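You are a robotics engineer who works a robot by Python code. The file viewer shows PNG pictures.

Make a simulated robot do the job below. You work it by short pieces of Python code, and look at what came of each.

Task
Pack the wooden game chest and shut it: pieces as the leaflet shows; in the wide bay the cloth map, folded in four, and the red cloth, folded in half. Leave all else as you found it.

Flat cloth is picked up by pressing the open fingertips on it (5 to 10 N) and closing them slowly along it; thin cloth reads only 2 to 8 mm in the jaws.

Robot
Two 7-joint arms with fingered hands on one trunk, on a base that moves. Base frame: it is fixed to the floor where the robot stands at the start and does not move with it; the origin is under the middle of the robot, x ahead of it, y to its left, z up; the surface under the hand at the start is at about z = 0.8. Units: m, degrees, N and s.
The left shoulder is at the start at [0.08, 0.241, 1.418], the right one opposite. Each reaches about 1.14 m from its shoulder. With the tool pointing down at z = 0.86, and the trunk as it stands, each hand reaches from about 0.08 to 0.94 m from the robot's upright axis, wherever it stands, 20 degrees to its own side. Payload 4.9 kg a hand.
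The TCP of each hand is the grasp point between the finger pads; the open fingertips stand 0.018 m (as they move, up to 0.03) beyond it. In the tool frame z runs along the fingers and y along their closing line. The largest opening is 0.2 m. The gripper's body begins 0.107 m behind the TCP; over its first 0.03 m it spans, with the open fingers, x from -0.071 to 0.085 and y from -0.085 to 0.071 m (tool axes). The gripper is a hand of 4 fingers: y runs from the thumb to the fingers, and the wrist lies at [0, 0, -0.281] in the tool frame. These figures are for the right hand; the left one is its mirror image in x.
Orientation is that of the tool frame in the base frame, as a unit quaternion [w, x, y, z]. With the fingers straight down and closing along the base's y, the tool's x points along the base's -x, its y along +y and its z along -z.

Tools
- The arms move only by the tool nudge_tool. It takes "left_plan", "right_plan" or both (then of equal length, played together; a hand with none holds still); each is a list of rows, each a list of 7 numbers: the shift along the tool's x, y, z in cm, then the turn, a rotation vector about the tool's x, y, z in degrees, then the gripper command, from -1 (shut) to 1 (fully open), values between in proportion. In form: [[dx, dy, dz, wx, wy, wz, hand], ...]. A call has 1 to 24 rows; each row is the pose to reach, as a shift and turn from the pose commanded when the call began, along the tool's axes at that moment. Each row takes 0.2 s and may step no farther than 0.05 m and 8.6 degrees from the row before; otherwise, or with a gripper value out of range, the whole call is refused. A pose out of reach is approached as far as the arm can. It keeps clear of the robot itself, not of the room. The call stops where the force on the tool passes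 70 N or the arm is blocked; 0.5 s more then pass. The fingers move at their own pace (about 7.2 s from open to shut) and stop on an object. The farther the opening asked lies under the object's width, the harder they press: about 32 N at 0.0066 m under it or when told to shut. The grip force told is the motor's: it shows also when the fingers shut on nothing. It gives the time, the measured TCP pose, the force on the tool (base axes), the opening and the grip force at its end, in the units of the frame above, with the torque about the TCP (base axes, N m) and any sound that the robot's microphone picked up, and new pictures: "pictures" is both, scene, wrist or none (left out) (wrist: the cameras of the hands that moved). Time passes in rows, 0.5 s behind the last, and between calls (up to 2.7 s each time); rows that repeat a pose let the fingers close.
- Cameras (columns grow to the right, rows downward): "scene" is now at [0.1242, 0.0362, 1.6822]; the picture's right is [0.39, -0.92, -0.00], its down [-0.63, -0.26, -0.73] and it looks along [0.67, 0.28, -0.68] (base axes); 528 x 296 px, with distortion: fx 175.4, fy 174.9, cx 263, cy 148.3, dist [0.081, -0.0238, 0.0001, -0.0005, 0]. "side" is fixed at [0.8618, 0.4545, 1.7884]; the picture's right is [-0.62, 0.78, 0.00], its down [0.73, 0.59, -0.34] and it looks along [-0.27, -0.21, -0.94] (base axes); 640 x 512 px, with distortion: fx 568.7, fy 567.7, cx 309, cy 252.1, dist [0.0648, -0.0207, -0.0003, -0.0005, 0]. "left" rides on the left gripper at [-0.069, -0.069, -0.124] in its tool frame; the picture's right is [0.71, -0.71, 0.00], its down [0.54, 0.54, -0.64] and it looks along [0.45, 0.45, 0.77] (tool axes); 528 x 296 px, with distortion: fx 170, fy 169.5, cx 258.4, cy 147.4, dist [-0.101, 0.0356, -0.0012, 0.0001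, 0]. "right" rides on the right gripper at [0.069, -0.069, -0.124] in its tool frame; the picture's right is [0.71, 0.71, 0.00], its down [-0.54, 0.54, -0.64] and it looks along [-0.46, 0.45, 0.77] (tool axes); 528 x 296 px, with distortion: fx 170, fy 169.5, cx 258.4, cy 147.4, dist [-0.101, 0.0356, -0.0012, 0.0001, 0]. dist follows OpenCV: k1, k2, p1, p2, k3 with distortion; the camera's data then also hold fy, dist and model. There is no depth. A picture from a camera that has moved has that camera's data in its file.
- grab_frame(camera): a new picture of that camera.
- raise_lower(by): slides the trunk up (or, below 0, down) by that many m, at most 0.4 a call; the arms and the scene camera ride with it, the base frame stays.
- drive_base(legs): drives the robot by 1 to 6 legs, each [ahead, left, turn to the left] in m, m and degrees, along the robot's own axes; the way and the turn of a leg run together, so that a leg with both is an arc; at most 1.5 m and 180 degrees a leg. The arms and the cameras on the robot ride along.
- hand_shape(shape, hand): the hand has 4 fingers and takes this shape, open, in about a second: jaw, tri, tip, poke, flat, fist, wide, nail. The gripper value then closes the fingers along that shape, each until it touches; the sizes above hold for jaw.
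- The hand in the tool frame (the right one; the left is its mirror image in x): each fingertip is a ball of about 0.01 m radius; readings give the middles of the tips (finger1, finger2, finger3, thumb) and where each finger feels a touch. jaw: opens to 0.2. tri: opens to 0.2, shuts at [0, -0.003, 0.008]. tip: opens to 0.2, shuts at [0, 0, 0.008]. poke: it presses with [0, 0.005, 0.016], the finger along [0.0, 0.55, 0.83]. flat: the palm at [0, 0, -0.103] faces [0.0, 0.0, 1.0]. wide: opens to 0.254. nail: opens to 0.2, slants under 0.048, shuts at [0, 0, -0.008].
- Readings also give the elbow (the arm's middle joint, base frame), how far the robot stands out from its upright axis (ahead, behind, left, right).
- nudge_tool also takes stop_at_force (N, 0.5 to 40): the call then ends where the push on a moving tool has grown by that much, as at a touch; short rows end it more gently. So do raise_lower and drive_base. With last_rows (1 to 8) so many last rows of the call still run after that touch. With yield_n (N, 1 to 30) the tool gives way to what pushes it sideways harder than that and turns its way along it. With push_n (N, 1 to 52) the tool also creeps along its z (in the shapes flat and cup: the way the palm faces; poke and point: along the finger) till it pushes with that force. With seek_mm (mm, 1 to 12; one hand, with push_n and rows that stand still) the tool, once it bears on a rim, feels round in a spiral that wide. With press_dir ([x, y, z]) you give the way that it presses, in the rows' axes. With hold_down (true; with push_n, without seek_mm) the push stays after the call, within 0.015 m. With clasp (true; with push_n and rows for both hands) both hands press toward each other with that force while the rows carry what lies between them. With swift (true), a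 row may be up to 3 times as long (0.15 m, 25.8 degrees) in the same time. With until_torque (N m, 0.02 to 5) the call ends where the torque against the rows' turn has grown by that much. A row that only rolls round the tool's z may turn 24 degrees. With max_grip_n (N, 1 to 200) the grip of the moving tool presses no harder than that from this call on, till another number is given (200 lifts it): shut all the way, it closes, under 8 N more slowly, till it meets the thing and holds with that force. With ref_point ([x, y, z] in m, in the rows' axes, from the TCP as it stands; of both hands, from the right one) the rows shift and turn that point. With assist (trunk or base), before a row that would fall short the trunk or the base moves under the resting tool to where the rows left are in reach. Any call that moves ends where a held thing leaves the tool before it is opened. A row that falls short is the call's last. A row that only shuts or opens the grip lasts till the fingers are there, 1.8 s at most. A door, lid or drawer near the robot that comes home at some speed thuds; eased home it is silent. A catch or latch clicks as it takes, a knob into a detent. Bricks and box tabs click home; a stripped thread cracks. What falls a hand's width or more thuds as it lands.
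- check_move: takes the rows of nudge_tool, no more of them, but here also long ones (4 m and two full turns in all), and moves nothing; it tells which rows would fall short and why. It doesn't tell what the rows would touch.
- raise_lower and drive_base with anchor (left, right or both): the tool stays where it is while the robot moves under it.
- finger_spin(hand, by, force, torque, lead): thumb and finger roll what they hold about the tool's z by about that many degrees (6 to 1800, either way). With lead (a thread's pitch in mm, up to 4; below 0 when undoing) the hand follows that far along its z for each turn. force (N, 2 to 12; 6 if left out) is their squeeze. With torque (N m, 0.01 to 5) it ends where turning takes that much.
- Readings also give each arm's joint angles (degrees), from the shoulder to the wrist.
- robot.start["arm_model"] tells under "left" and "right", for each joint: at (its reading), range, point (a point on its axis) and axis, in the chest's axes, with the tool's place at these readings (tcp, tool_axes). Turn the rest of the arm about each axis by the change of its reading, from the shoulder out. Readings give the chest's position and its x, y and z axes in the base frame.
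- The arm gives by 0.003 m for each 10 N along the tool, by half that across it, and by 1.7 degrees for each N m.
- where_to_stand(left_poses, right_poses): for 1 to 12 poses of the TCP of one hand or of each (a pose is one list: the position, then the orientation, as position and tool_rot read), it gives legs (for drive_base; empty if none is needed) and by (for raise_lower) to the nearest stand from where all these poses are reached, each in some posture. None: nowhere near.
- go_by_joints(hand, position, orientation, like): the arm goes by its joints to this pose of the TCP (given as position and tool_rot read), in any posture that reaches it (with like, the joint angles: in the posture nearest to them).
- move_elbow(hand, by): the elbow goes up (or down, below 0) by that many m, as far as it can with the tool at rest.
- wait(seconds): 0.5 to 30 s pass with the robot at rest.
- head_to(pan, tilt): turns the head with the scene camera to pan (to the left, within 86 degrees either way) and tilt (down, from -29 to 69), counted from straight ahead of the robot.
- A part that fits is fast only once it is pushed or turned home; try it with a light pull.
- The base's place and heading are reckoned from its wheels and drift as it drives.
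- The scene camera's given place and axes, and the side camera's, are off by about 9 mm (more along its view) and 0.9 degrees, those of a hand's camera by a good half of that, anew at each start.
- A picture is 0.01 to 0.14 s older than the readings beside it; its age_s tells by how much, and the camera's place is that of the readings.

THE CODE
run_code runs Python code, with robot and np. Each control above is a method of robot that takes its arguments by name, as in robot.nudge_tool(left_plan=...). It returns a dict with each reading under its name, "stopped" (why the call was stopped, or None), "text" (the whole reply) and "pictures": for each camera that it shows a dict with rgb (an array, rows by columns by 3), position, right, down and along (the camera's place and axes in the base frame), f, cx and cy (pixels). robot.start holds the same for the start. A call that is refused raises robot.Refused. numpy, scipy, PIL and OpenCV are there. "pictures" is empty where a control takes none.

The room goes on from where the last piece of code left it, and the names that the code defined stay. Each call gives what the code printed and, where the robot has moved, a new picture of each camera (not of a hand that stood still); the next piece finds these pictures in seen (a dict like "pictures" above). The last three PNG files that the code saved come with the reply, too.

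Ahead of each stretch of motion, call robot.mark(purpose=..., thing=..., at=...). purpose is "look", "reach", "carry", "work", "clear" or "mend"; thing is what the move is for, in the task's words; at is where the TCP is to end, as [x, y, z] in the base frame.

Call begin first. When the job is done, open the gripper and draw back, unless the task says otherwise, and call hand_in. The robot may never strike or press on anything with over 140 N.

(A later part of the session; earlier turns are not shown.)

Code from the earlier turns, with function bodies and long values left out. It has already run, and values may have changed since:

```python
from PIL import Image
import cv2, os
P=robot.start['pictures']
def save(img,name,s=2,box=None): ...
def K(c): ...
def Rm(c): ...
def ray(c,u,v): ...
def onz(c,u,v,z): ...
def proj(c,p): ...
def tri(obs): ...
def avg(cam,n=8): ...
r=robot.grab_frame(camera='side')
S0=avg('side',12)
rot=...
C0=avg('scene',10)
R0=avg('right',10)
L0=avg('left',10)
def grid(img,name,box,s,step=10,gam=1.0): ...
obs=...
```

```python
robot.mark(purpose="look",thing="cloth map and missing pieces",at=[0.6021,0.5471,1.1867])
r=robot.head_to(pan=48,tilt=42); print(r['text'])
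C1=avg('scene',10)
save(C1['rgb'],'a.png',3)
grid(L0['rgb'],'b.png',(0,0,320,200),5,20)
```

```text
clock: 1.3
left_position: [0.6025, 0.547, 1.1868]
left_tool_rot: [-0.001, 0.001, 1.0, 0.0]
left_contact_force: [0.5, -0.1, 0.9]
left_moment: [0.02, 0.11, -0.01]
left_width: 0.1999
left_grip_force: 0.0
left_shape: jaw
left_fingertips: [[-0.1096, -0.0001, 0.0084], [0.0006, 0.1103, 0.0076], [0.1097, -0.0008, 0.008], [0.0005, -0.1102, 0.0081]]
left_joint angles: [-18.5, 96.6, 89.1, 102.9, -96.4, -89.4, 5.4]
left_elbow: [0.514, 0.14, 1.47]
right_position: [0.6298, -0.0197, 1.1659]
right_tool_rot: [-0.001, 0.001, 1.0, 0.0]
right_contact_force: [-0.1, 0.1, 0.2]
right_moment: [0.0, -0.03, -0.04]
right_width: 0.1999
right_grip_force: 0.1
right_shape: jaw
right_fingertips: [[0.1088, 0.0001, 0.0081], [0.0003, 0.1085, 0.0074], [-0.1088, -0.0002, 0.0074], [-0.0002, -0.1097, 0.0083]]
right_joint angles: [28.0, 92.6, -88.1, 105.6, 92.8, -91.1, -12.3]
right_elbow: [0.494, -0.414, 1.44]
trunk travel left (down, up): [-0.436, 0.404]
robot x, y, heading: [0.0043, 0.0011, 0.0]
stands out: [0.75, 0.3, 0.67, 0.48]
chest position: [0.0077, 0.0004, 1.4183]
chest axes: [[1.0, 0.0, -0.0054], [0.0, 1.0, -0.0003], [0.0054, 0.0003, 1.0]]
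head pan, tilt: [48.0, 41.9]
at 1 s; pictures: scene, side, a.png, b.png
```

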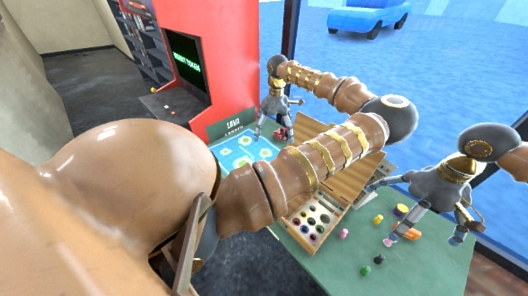

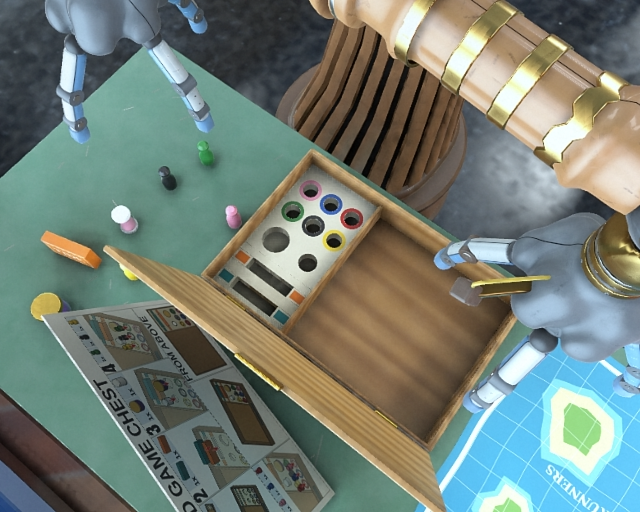

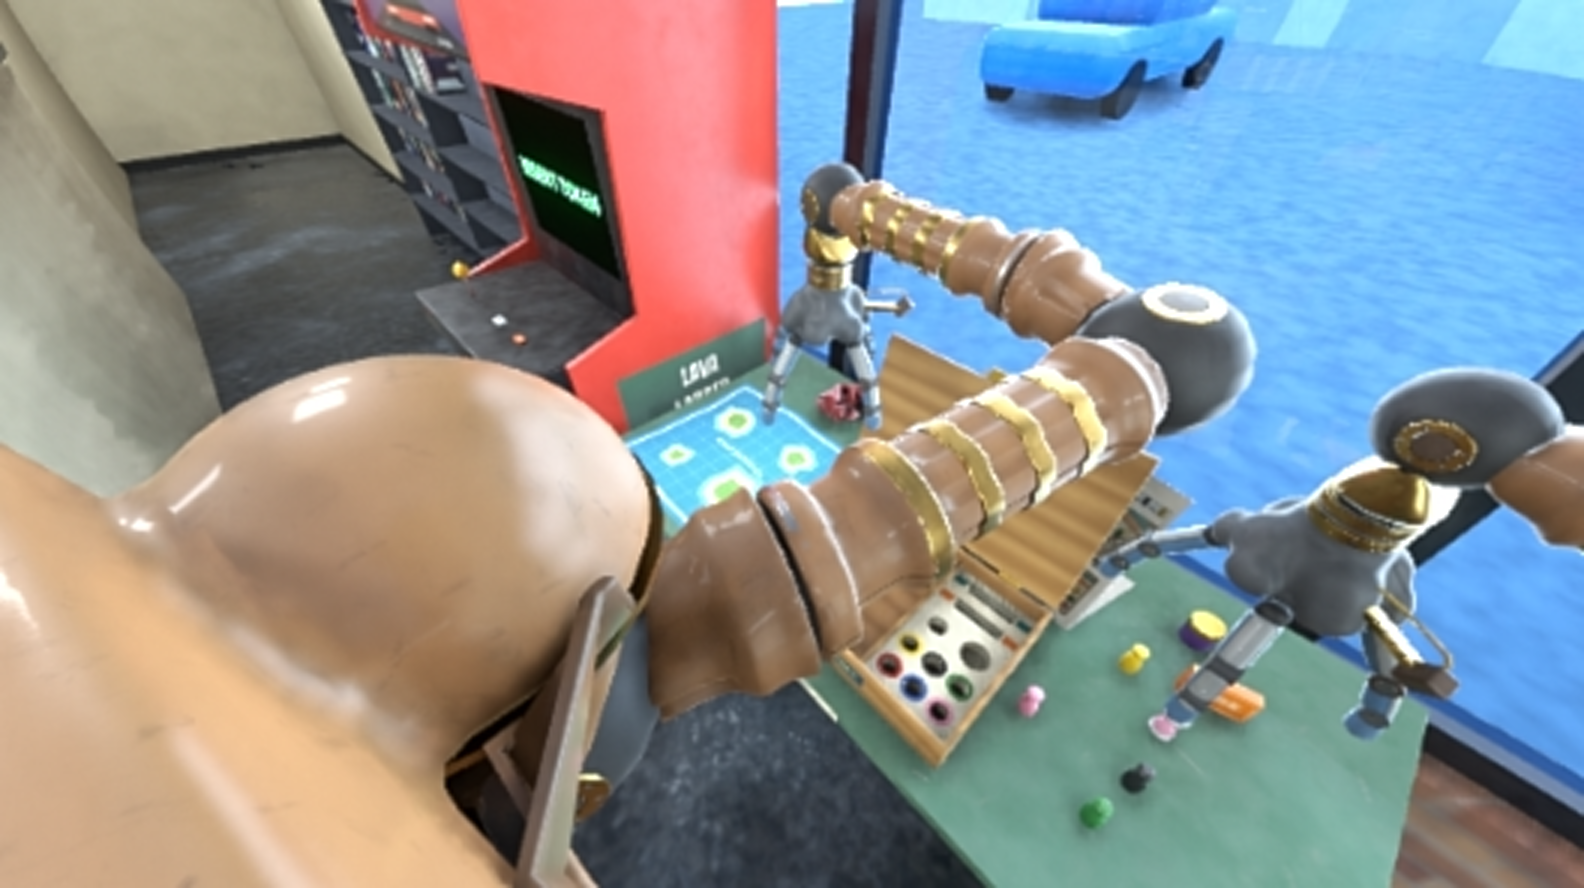

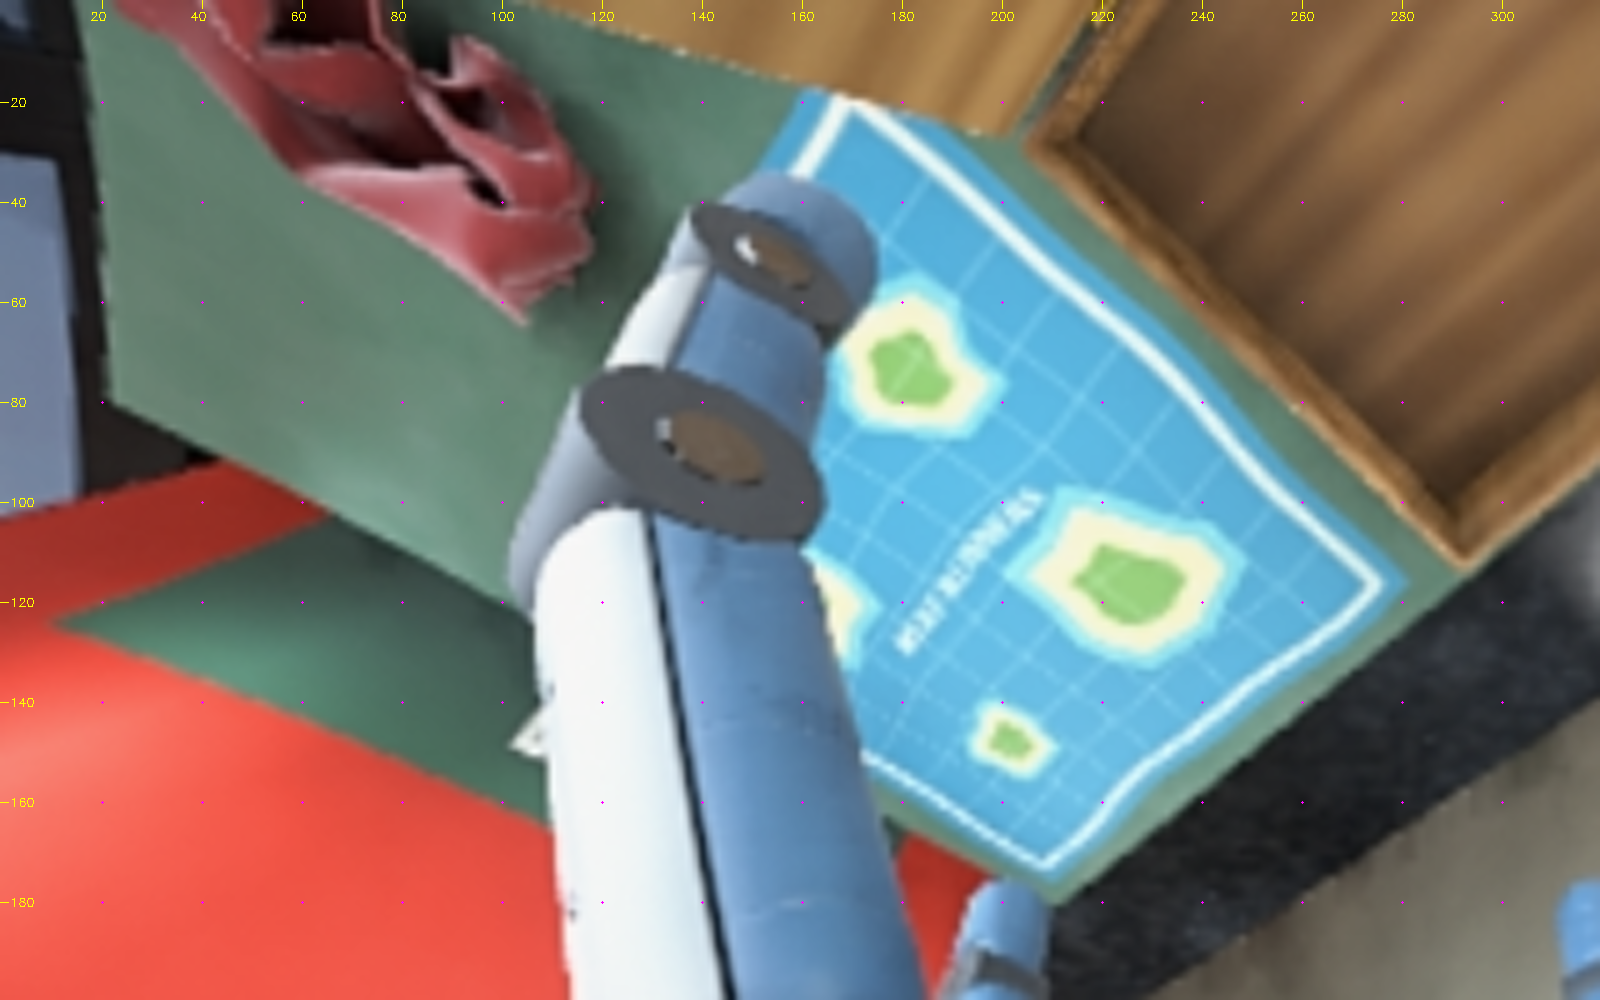

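```python
grid(C1['rgb'],'b.png',(190,90,320,200),10,10)
robot.mark(purpose="look",thing="missing pieces",at=[0.6298,-0.0197,1.1659])
r=robot.head_to(pan=-50,tilt=40)
C2=avg('scene',8)
save(C2['rgb'],'a.png',3)
```

```text
at 3 s; pictures: scene, side, b.png, a.png
```

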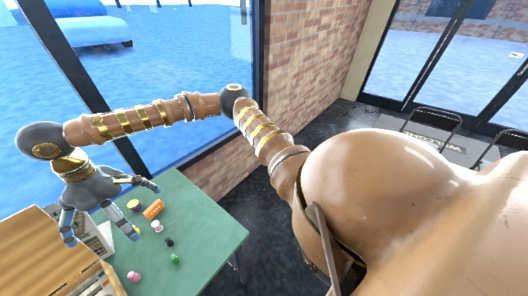

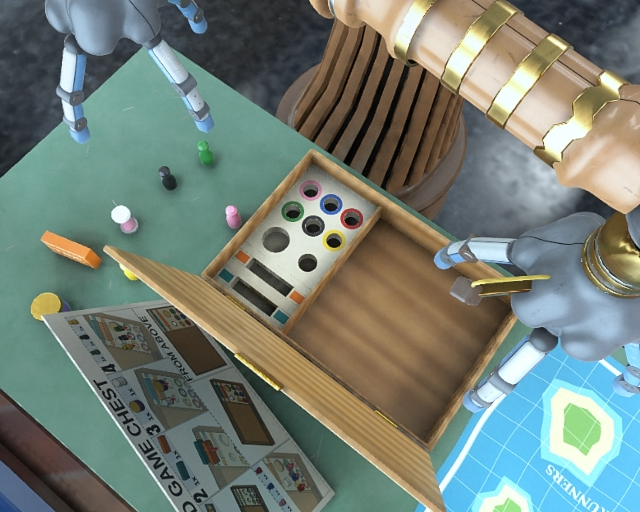

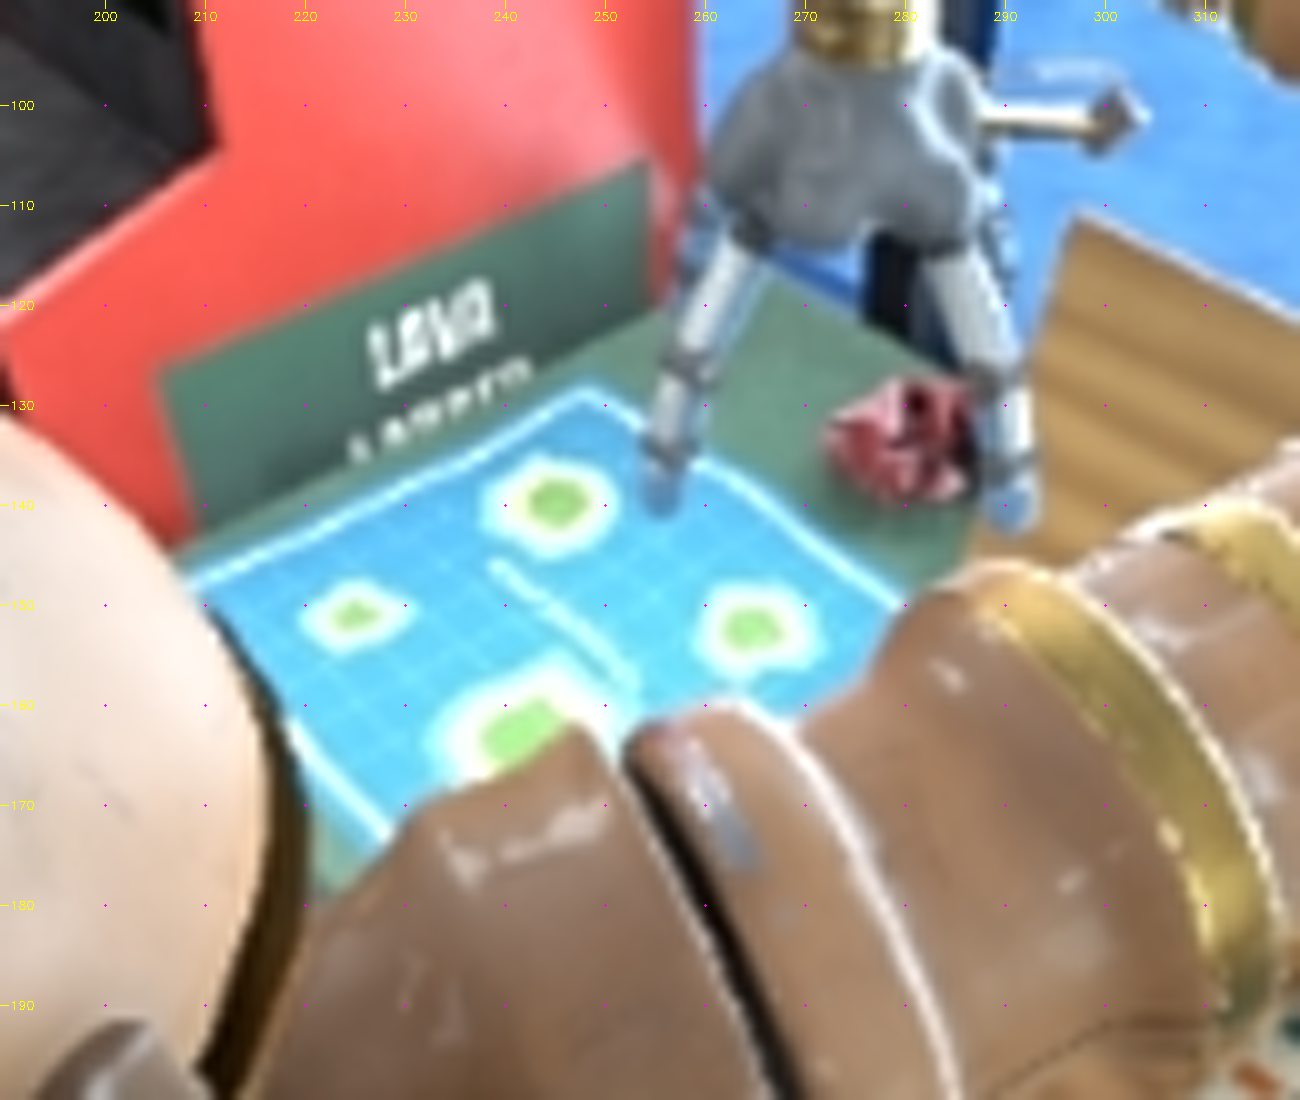

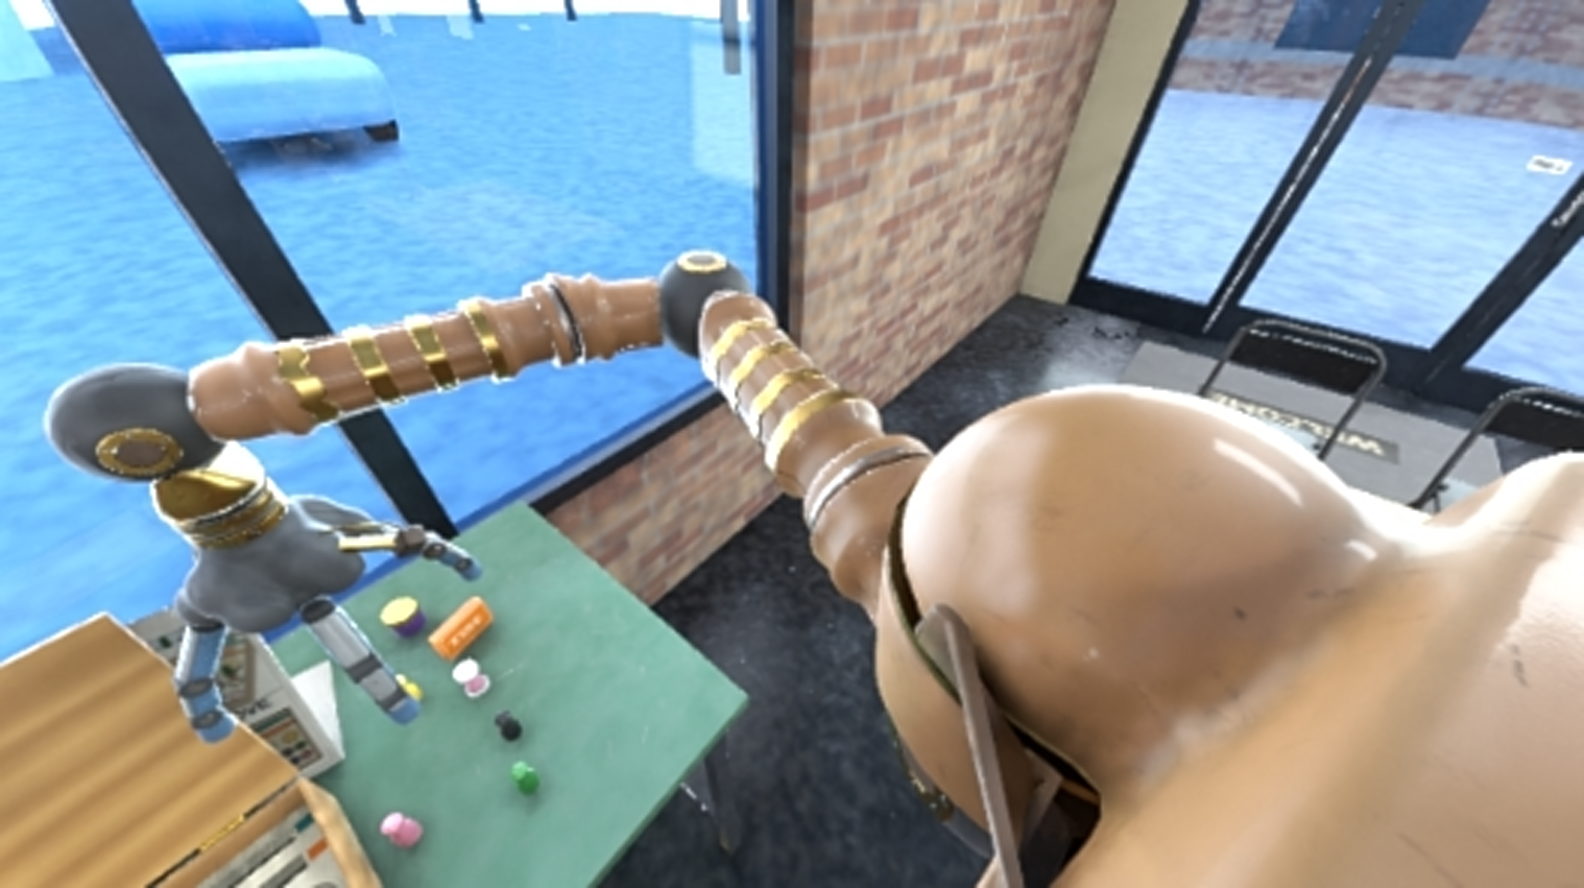

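```python
def ortho(c,z,xr=(0.3,1.3),yr=(-0.4,1.25),res=0.002):
    xs=np.arange(xr[1],xr[0],-res); ys=np.arange(yr[1],yr[0],-res)
    X,Y=np.meshgrid(xs,ys,indexing='ij'); pts=np.stack([X,Y,np.full_like(X,z)],-1).reshape(-1,3)
    q=(pts-np.array(c['position']))@Rm(c)
    x=q[:,0]/q[:,2]; y=q[:,1]/q[:,2]; r2=x*x+y*y; k1,k2,p1,p2,k3=c['dist']
    f=1+k1*r2+k2*r2*r2; xd=x*f+2*p1*x*y+p2*(r2+2*x*x); yd=y*f+p1*(r2+2*y*y)+2*p2*x*y
    u=c['f']*xd+c['cx']; v=c['fy']*yd+c['cy']; bad=(q[:,2]<0.01)|(r2>4.2); u[bad]=-10
    im=cv2.remap(c['rgb'],u.reshape(X.shape).astype(np.float32),v.reshape(X.shape).astype(np.float32),cv2.INTER_CUBIC)
    return np.ascontiguousarray(im)
def ogrid(im,xr,yr,res,step=0.1):
    for x in np.arange(np.ceil(xr[0]/step)*step,xr[1],step):
        Y=int(round((xr[1]-x)/res)); cv2.putText(im,'%.2f'%x,(2,Y+4),0,0.4,(255,255,0),1)
        for y in np.arange(np.ceil(yr[0]/step)*step,yr[1],step):
            X=int(round((yr[1]-y)/res)); cv2.drawMarker(im,(X,Y),(255,0,255),cv2.MARKER_CROSS,5)
    for y in np.arange(np.ceil(yr[0]/step)*step,yr[1],step):
        X=int(round((yr[1]-y)/res)); cv2.putText(im,'%.2f'%y,(X-14,12),0,0.4,(255,255,0),1)
    return im
def osave(cs,name,z=0.8,xr=(0.3,1.3),yr=(-0.4,1.25),res=0.002,step=0.1,cols=2):
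    ims=[ogrid(ortho(c,z,xr,yr,res),xr,yr,res,step) for c in cs]
    while len(ims)%cols and len(ims)>1: ims.append(ims[0]*0)
    rows=[np.hstack(ims[i:i+cols]) for i in range(0,len(ims),cols)]
    Image.fromarray(np.vstack(rows)).save(name)
osave([S0,L0,R0,C0,C1,C2],'a.png')
```

```text
at 3 s; pictures: a.png
```

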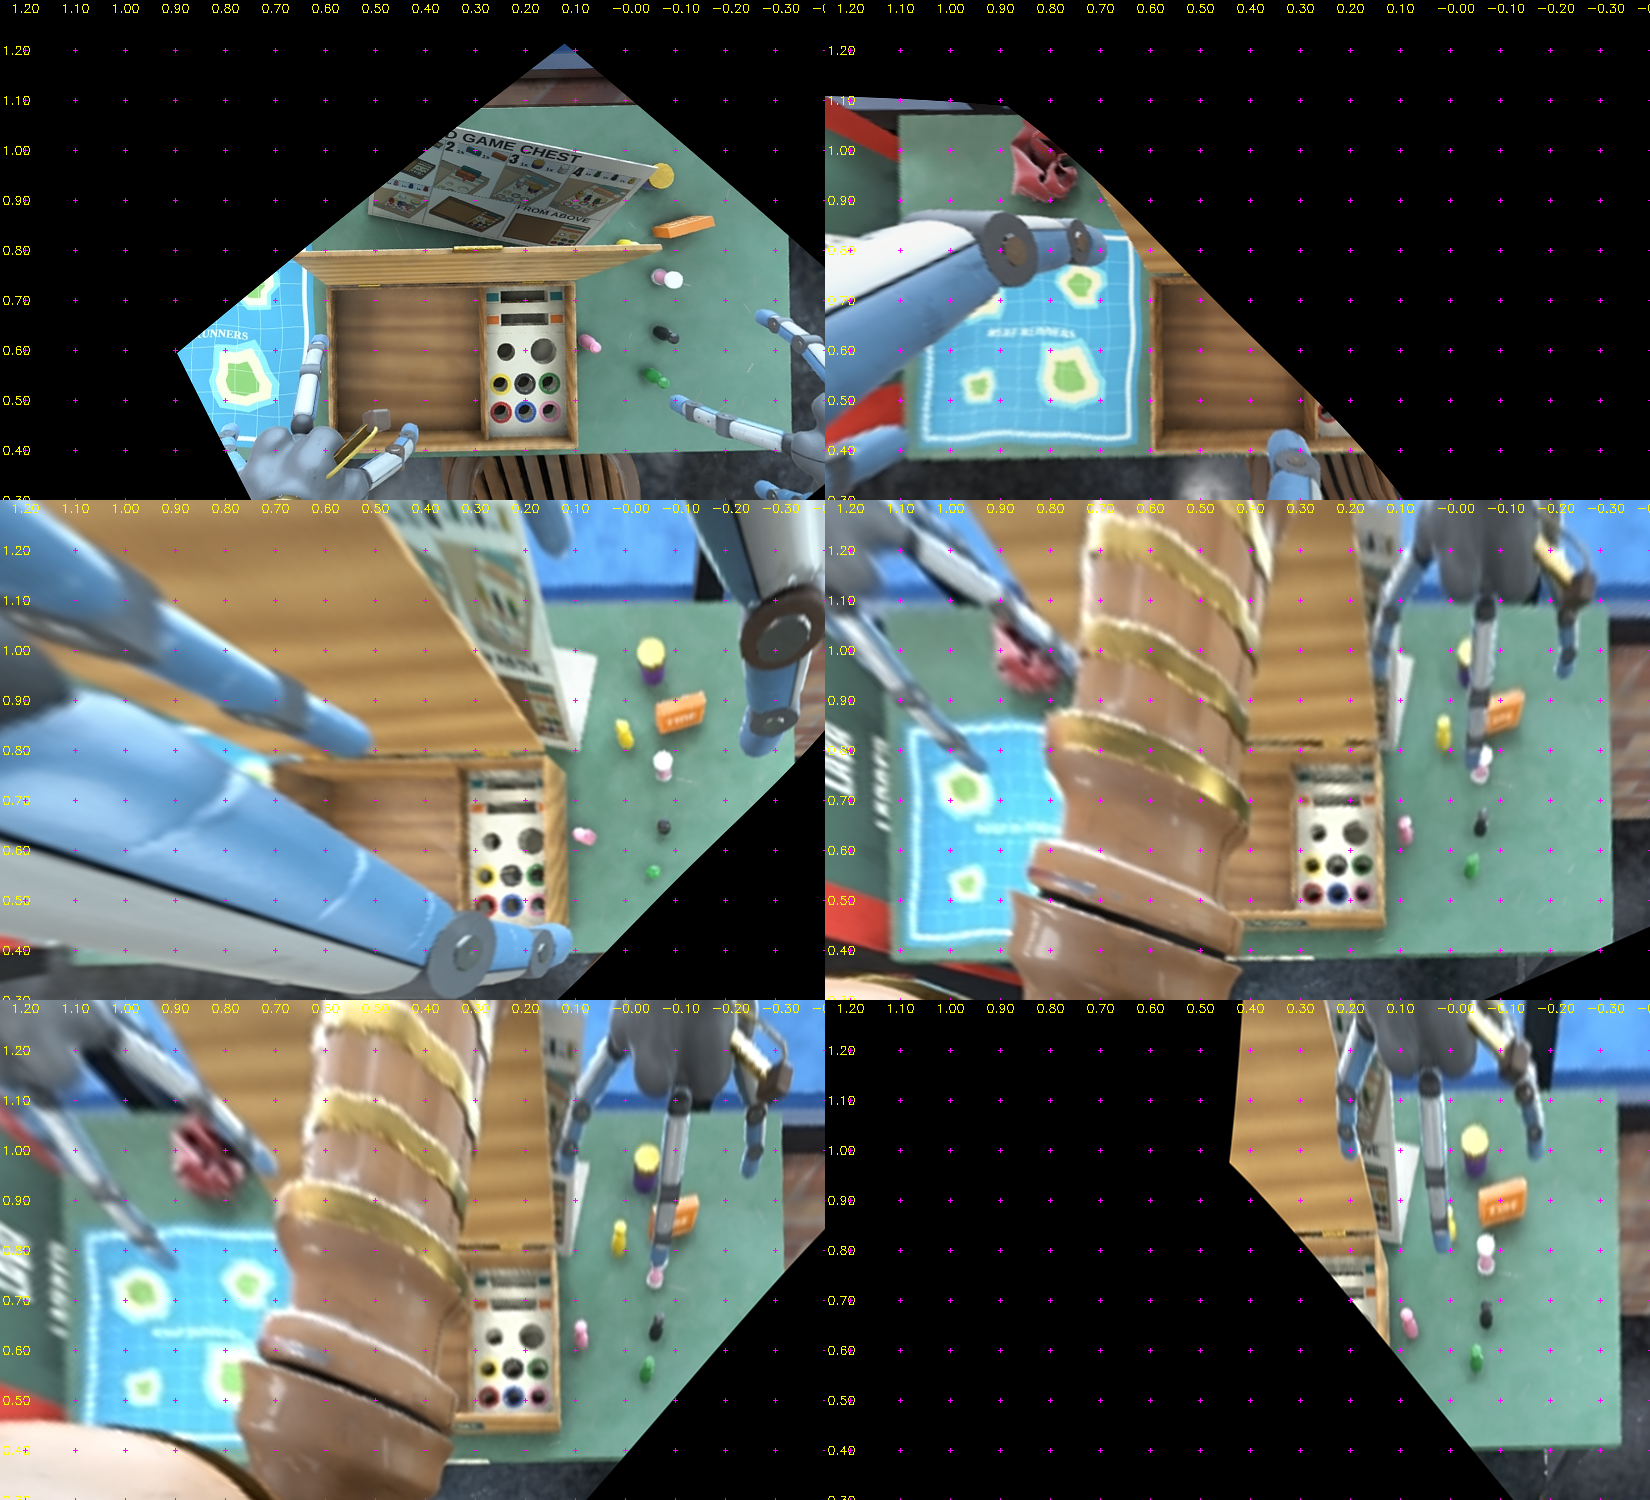

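```python
from scipy.spatial.transform import Rotation as Ro, Slerp
from scipy.optimize import least_squares
AM=robot.start['arm_model']
def q2R(q): return Ro.from_quat([q[1],q[2],q[3],q[0]]).as_matrix()
def R2q(R):
    q=Ro.from_matrix(R).as_quat(); return [float(q[3]),float(q[0]),float(q[1]),float(q[2])]
def fk(h,q,cp,cR):
    m=AM[h]; R=np.eye(3); t=np.zeros(3); pts=[]
    for i in range(7):
        p=np.array(m['point'][i]); a=np.array(m['axis'][i]); a=a/np.linalg.norm(a)
        pts.append(R@p+t)
        Ri=Ro.from_rotvec(a*np.radians(q[i]-m['at'][i])).as_matrix()
        t=R@(p-Ri@p)+t; R=R@Ri
    tcp=R@np.array(m['tcp'])+t; Rt=R@np.array(m['tool_axes']).T
    return cp+cR@tcp, cR@Rt, np.array([cp+cR@p for p in pts])
ST=dict(r)
def chest(s=None):
    s=s or ST
    return np.array(s['chest position']),np.array(s['chest axes']).T
for h in ['left','right']:
    p,R,pts=fk(h,ST[h+'_joint angles'],*chest()); print(p.round(4),ST[h+'_position'],pts.round(3))
# robot body rings in side picture
im=cv2.resize(S0['rgb'][0:260,220:540],None,fx=4,fy=4,interpolation=cv2.INTER_CUBIC)
for (rad,z,col) in [(0.3,0.15,(255,0,0)),(0.25,0.3,(0,255,0)),(0.2,0.45,(0,255,255)),(0.15,0.78,(255,255,0))]:
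    th=np.linspace(0,2*np.pi,200); uv=proj(S0,np.stack([0.004+rad*np.cos(th),rad*np.sin(th),np.full(200,z)],1))
    for u,v in uv: cv2.circle(im,(int((u-220+.5)*4),int((v+.5)*4)),1,col,-1)
Image.fromarray(im).save('a.png')
```

```text
[0.5958 0.5461 1.1902] [0.602, 0.5467, 1.1868] [[0.08  0.241 1.529]
 [0.08  0.241 1.418]
 [0.206 0.199 1.434]
 [0.514 0.139 1.47 ]
 [0.568 0.267 1.474]
 [0.595 0.546 1.471]
 [0.595 0.546 1.401]]
[ 0.6233 -0.0199  1.1697] [0.6298, -0.0197, 1.1659] [[ 0.08  -0.241  1.529]
 [ 0.08  -0.241  1.418]
 [ 0.198 -0.304  1.425]
 [ 0.494 -0.414  1.44 ]
 [ 0.562 -0.294  1.445]
 [ 0.622 -0.02   1.45 ]
 [ 0.623 -0.02   1.38 ]]
at 3 s; pictures: a.png
```

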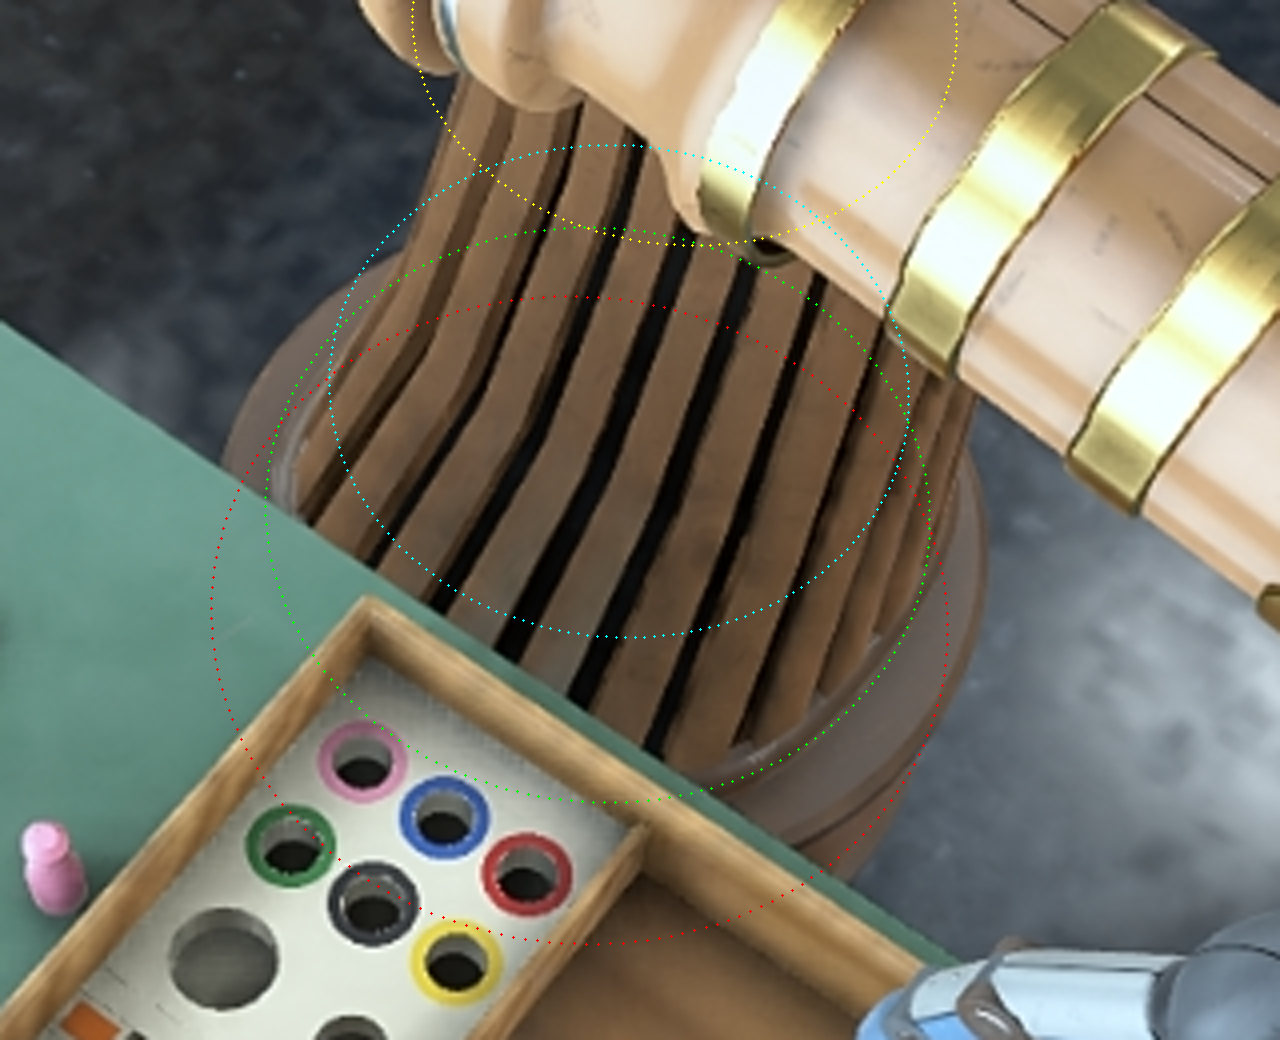

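```python
LOG=[]
def upd(r,show=True):
    global ST
    ST=dict(ST); ST.update({k:v for k,v in r.items() if k!='pictures'})
    if show: rep()
    return r
def rep(hs=('left','right')):
    print('t',ST['clock'],'stopped:',ST.get('stopped'),'base',ST['robot x, y, heading'],'chest',ST['chest position'])
    for h in hs:
        print(h,ST[h+'_position'],ST[h+'_tool_rot'],'F',ST[h+'_contact_force'],'w',ST[h+'_width'],'g',ST[h+'_grip_force'],'q',ST[h+'_joint angles'],'elb',ST[h+'_elbow'])
ST0=dict(robot.start)
robot.mark(purpose="reach",thing="game pieces",at=[0.63,-0.02,1.166])
r=upd(robot.drive_base(legs=[[0.135,0.2,0]],anchor='right'))
r=upd(robot.head_to(pan=10,tilt=52),False)
```

```text
t 8.7 stopped: None base [0.131, 0.1989, -0.3] chest [0.1413, 0.1969, 1.417]
left [0.7389, 0.741, 1.187] [-0.001, 0.003, 1.0, 0.0] F [0.9, -0.6, 0.4] w 0.1999 g 0.0 q [-18.5, 96.6, 89.0, 102.8, -96.5, -89.4, 5.5] elb [0.649, 0.335, 1.47]
right [0.6284, -0.025, 1.1655] [-0.001, 0.003, 1.0, 0.0] F [-0.7, -0.6, 0.9] w 0.1999 g 0.1 q [59.9, 91.7, -85.9, 134.5, 94.0, -91.7, -15.2] elb [0.471, -0.411, 1.434]
at 10 s; pictures: scene, right, left, side
```

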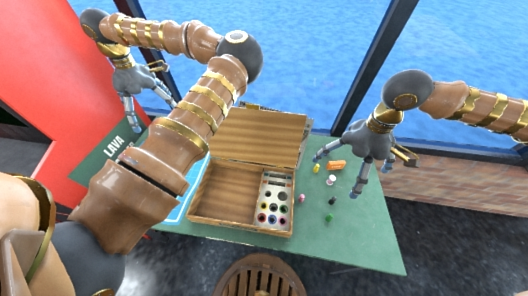

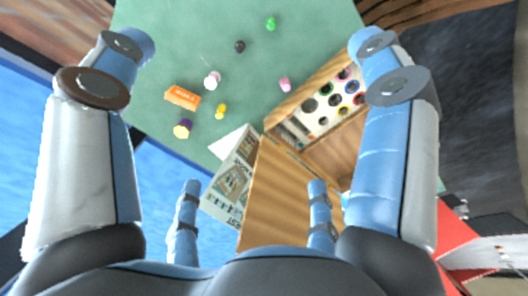

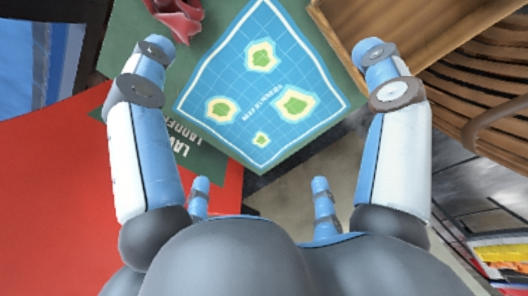

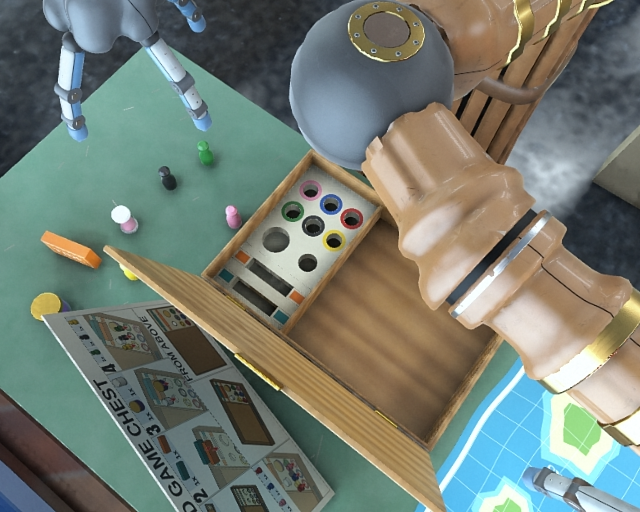

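```python
C3=avg('scene',8); R1=avg('right',8); L1=avg('left',8); S1=avg('side',8); ST1=dict(ST)
RD=np.array([[-1.,0,0],[0,1,0],[0,0,-1]])
def Rz(a): return Ro.from_euler('z',a,degrees=True).as_matrix()
def Ry(a): return Ro.from_euler('y',a,degrees=True).as_matrix()
def Rx(a): return Ro.from_euler('x',a,degrees=True).as_matrix()
def ori(yaw=0,tilt=0,tdir=0):
    # fingers down, turned by yaw; then fingers swung by tilt toward base direction tdir
    return Rz(tdir)@Ry(-tilt)@Rz(-tdir)@Rz(yaw)@RD
def pose(h): return np.array(ST[h+'_position']),q2R(ST[h+'_tool_rot'])
def gv(w): return float(np.clip(w/0.1-1,-1,1))
GW={'left':0.2,'right':0.2}
def densify(p0,R0,wps,blend=0.04):
    Ps=[np.array(p0,float)]; Rs=[R0]
    for p,R in wps:
        Ps.append(Ps[-1] if p is None else np.array(p,float)); Rs.append(Rs[-1] if R is None else R)
    # dense samples in "effort" arclength
    P=[];Q=[];seg=[]
    for i in range(len(Ps)-1):
        rv=Ro.from_matrix(Rs[i].T@Rs[i+1]).as_rotvec()
        L=max(np.linalg.norm(Ps[i+1]-Ps[i]),np.degrees(np.linalg.norm(rv))/8.0*0.045,1e-4)
        n=max(2,int(L/0.001))
        for t in np.arange(n)/n:
            P.append(Ps[i]+(Ps[i+1]-Ps[i])*t); Q.append(Ro.from_matrix(Rs[i]@Ro.from_rotvec(rv*t).as_matrix()).as_quat()); seg.append(i+t)
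    P.append(Ps[-1]);Q.append(Ro.from_matrix(Rs[-1]).as_quat());seg.append(len(Ps)-1)
    P=np.array(P);Q=np.array(Q)
    for i in range(1,len(Q)):
        if Q[i]@Q[i-1]<0:Q[i]*=-1
    k=int(blend/0.001); N=len(P); P2=P.copy();Q2=Q.copy()
    if k>0 and len(Ps)>2:
        for i in range(N):
            kk=min(k,i,N-1-i); P2[i]=P[i-kk:i+kk+1].mean(0); Q2[i]=Q[i-kk:i+kk+1].mean(0)
    return P2,Q2/np.linalg.norm(Q2,axis=1)[:,None],np.array(seg)
def timing(N,v,n=None,ease=True):
    L=(N-1)*0.001
    if n is None: n=max(1,int(np.ceil(L/v+(1.6 if ease and L>v*0.6 else 0))))
    w=np.ones(n)
    if ease and n>=4: w[0]=0.5;w[-1]=0.3;w[-2]=0.7
    elif ease and n>=2: w[-1]=0.6
    s=np.cumsum(w)/w.sum(); return np.round(s*(N-1)).astype(int)
def plan(h,wps,v=0.042,n=None,blend=0.04,ease=True):
    p0,R0=pose(h); P,Q,seg=densify(p0,R0,wps,blend); idx=timing(len(P),v,n,ease)
    return [(P[i],Ro.from_quat(Q[i]).as_matrix(),seg[i]) for i in idx]
def torows(h,poses,w=None):
    p0,R0=pose(h); rows=[]
    for j,ps in enumerate(poses):
        p,R=ps[0],ps[1]
        ww=GW[h] if w is None else (w(ps[2]) if callable(w) else (w[j] if isinstance(w,(list,np.ndarray)) else w))
        rows.append([float(x) for x in list(R0.T@(p-p0)*100)+list(np.degrees(Ro.from_matrix(R0.T@R).as_rotvec()))]+[gv(ww)])
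    return rows
def run(plans,ws=None,show=True,**kw):
    ws=ws or {}; n=len(next(iter(plans.values()))); k=int(np.ceil(n/24)); cuts=np.round(np.linspace(0,n,k+1)).astype(int)
    for a,b in zip(cuts[:-1],cuts[1:]):
        args={}
        for h,ps in plans.items():
            w=ws.get(h); w=w[a:b] if isinstance(w,(list,np.ndarray)) else w
            args[h+'_plan']=torows(h,ps[a:b],w)
        r=robot.nudge_tool(**args,**kw)
        for h in plans: GW[h]=(args[h+'_plan'][-1][6]+1)*0.1
        upd(r,False); LOG.append(r['text'])
        if r['stopped']: break
    if show: rep(tuple(plans))
    ex=[l for l in r['text'].split('\n') if any(s in l for s in ['sound','short','touch','note','sank','went'])]
    if ex: print(ex)
    return r
def go(h,wps,w=None,v=0.042,n=None,blend=0.04,ease=True,hold=0,**kw):
    ps=plan(h,wps,v,n,blend,ease); ps+= [ps[-1]]*hold
    return run({h:ps},{h:w},**kw)
def chk(h,wps):
    ps=[(np.array(p,float),R) for p,R in wps]
    r=robot.check_move(**{h+'_plan':torows(h,ps)}); print(r['text']); return r
chk('left',[([0.9,0.78,1.17],ori(110))])
print(len(plan('left',[([0.9,0.78,1.17],ori(110))])))
```

```text
every row is in reach
left fingertips at the last pose, as now bent (base frame): [[0.861, 0.884, 1.162], [0.796, 0.743, 1.162], [0.937, 0.678, 1.163], [1.002, 0.819, 1.162]]
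17
at 10 s; pictures: scene, side
```

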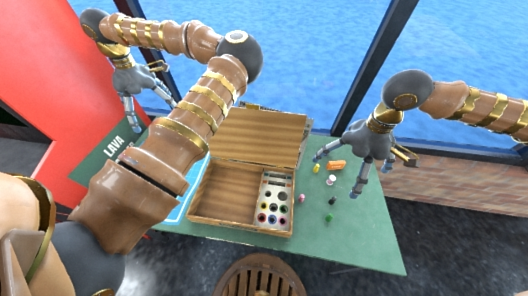

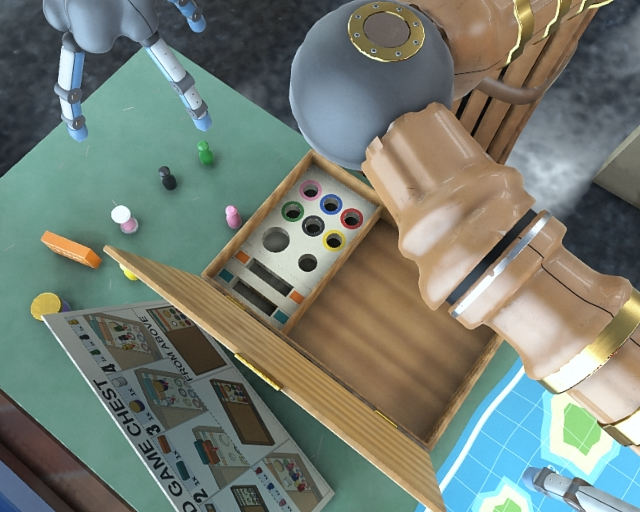

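```python
robot.mark(purpose="look",thing="missing pieces behind the lid",at=[0.9,0.78,1.17])
r=go('left',[([0.9,0.78,1.17],ori(110))])
L2=avg('left',8); save(L2['rgb'],'a.png',3); ST2=dict(ST)
print(r['text'])
```

```text
t 14.8 stopped: None base [0.1309, 0.1988, -0.3] chest [0.1412, 0.1973, 1.417]
left [0.8989, 0.7814, 1.1701] [0.0, 0.82, -0.572, 0.002] F [-0.1, -1.0, 0.4] w 0.1999 g 0.0 q [-5.4, 92.5, 88.6, 68.1, -91.3, -92.1, 137.7] elb [0.664, 0.435, 1.438]
clock: 14.8
left_position: [0.8989, 0.7814, 1.1701]
left_tool_rot: [0.0, 0.82, -0.572, 0.002]
left_contact_force: [-0.1, -1.0, 0.4]
left_moment: [0.17, -0.03, -0.13]
left_width: 0.1999
left_grip_force: 0.0
left_shape: jaw
left_fingertips: [[-0.1096, -0.0001, 0.0084], [0.0006, 0.1103, 0.0076], [0.1097, -0.0008, 0.008], [0.0005, -0.1102, 0.0081]]
left_joint angles: [-5.4, 92.5, 88.6, 68.1, -91.3, -92.1, 137.7]
left_elbow: [0.664, 0.435, 1.438]
right_position: [0.6279, -0.0246, 1.1658]
right_tool_rot: [-0.001, 0.003, 1.0, 0.0]
right_contact_force: [-0.6, -0.1, 1.0]
right_moment: [0.0, -0.04, 0.07]
right_width: 0.1999
right_grip_force: 0.1
right_shape: jaw
right_fingertips: [[0.1088, 0.0001, 0.0081], [0.0003, 0.1085, 0.0074], [-0.1088, -0.0002, 0.0074], [-0.0002, -0.1097, 0.0083]]
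right_joint angles: [59.9, 91.8, -85.9, 134.5, 94.0, -91.7, -15.2]
right_elbow: [0.471, -0.411, 1.434]
left joints allow a turn about the tool's z of: [310.0, -30.0]
trunk travel left (down, up): [-0.435, 0.405]
robot x, y, heading: [0.1309, 0.1988, -0.3]
stands out: [0.88, 0.3, 0.7, 0.68]
chest position: [0.1412, 0.1973, 1.417]
chest axes: [[1.0, -0.0042, -0.005], [0.0042, 1.0, 0.0003], [0.005, -0.0003, 1.0]]
head pan, tilt: [10.1, 51.9]
at 15 s; pictures: scene, left, side, a.png
```

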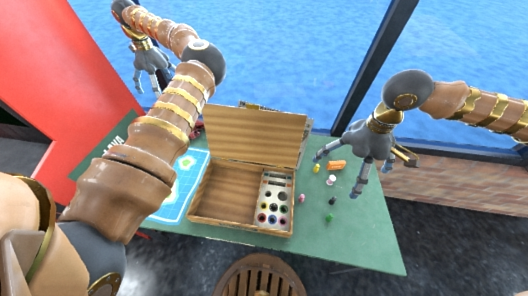

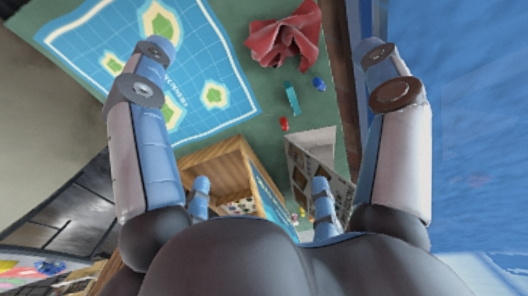

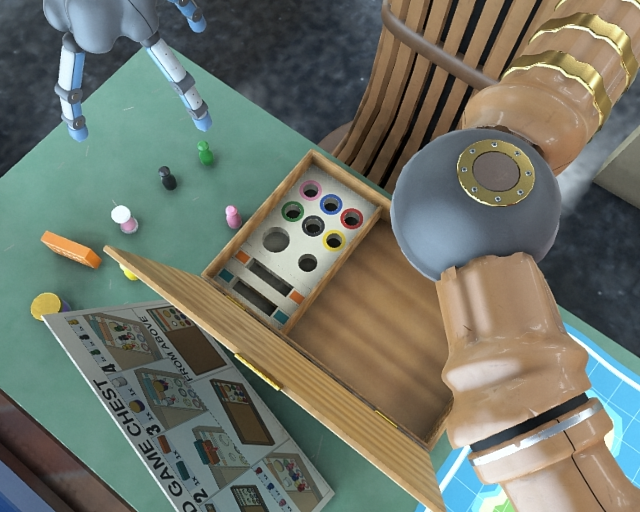

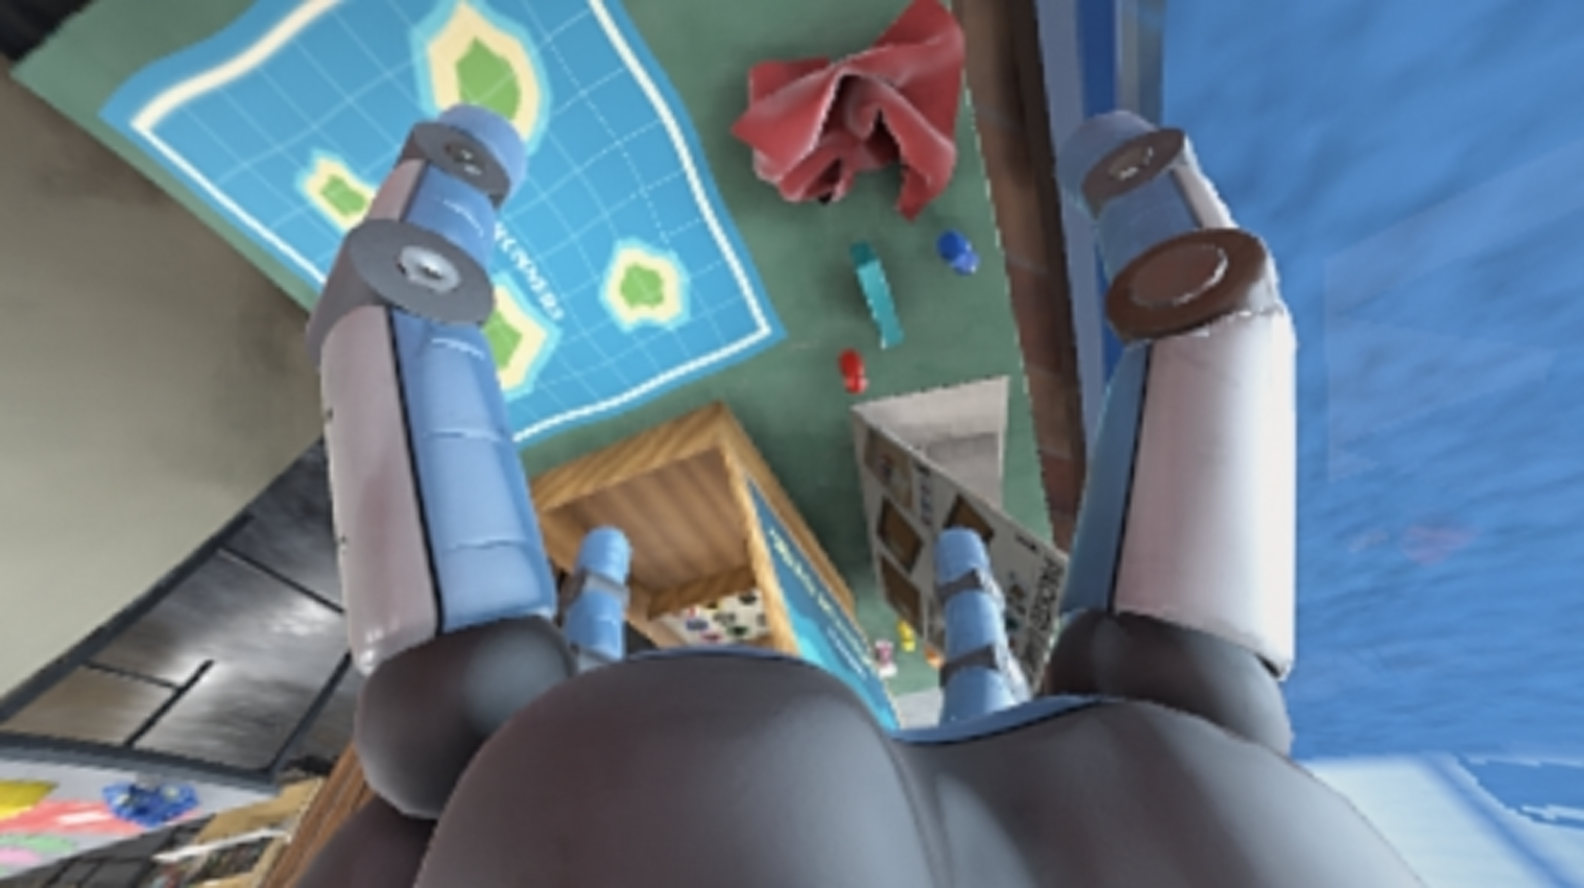

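```python
C4=avg('scene',8); S2=avg('side',8)
grid(L2['rgb'],'a.png',(220,0,380,240),6,10)
osave([L2],'b.png',z=0.8,xr=(0.6,1.15),yr=(0.4,1.15),res=0.0007,step=0.05,cols=1)
grid(C4['rgb'],'c.png',(160,90,360,250),7,10)
```

```text
at 15 s; pictures: a.png, b.png, c.png
```

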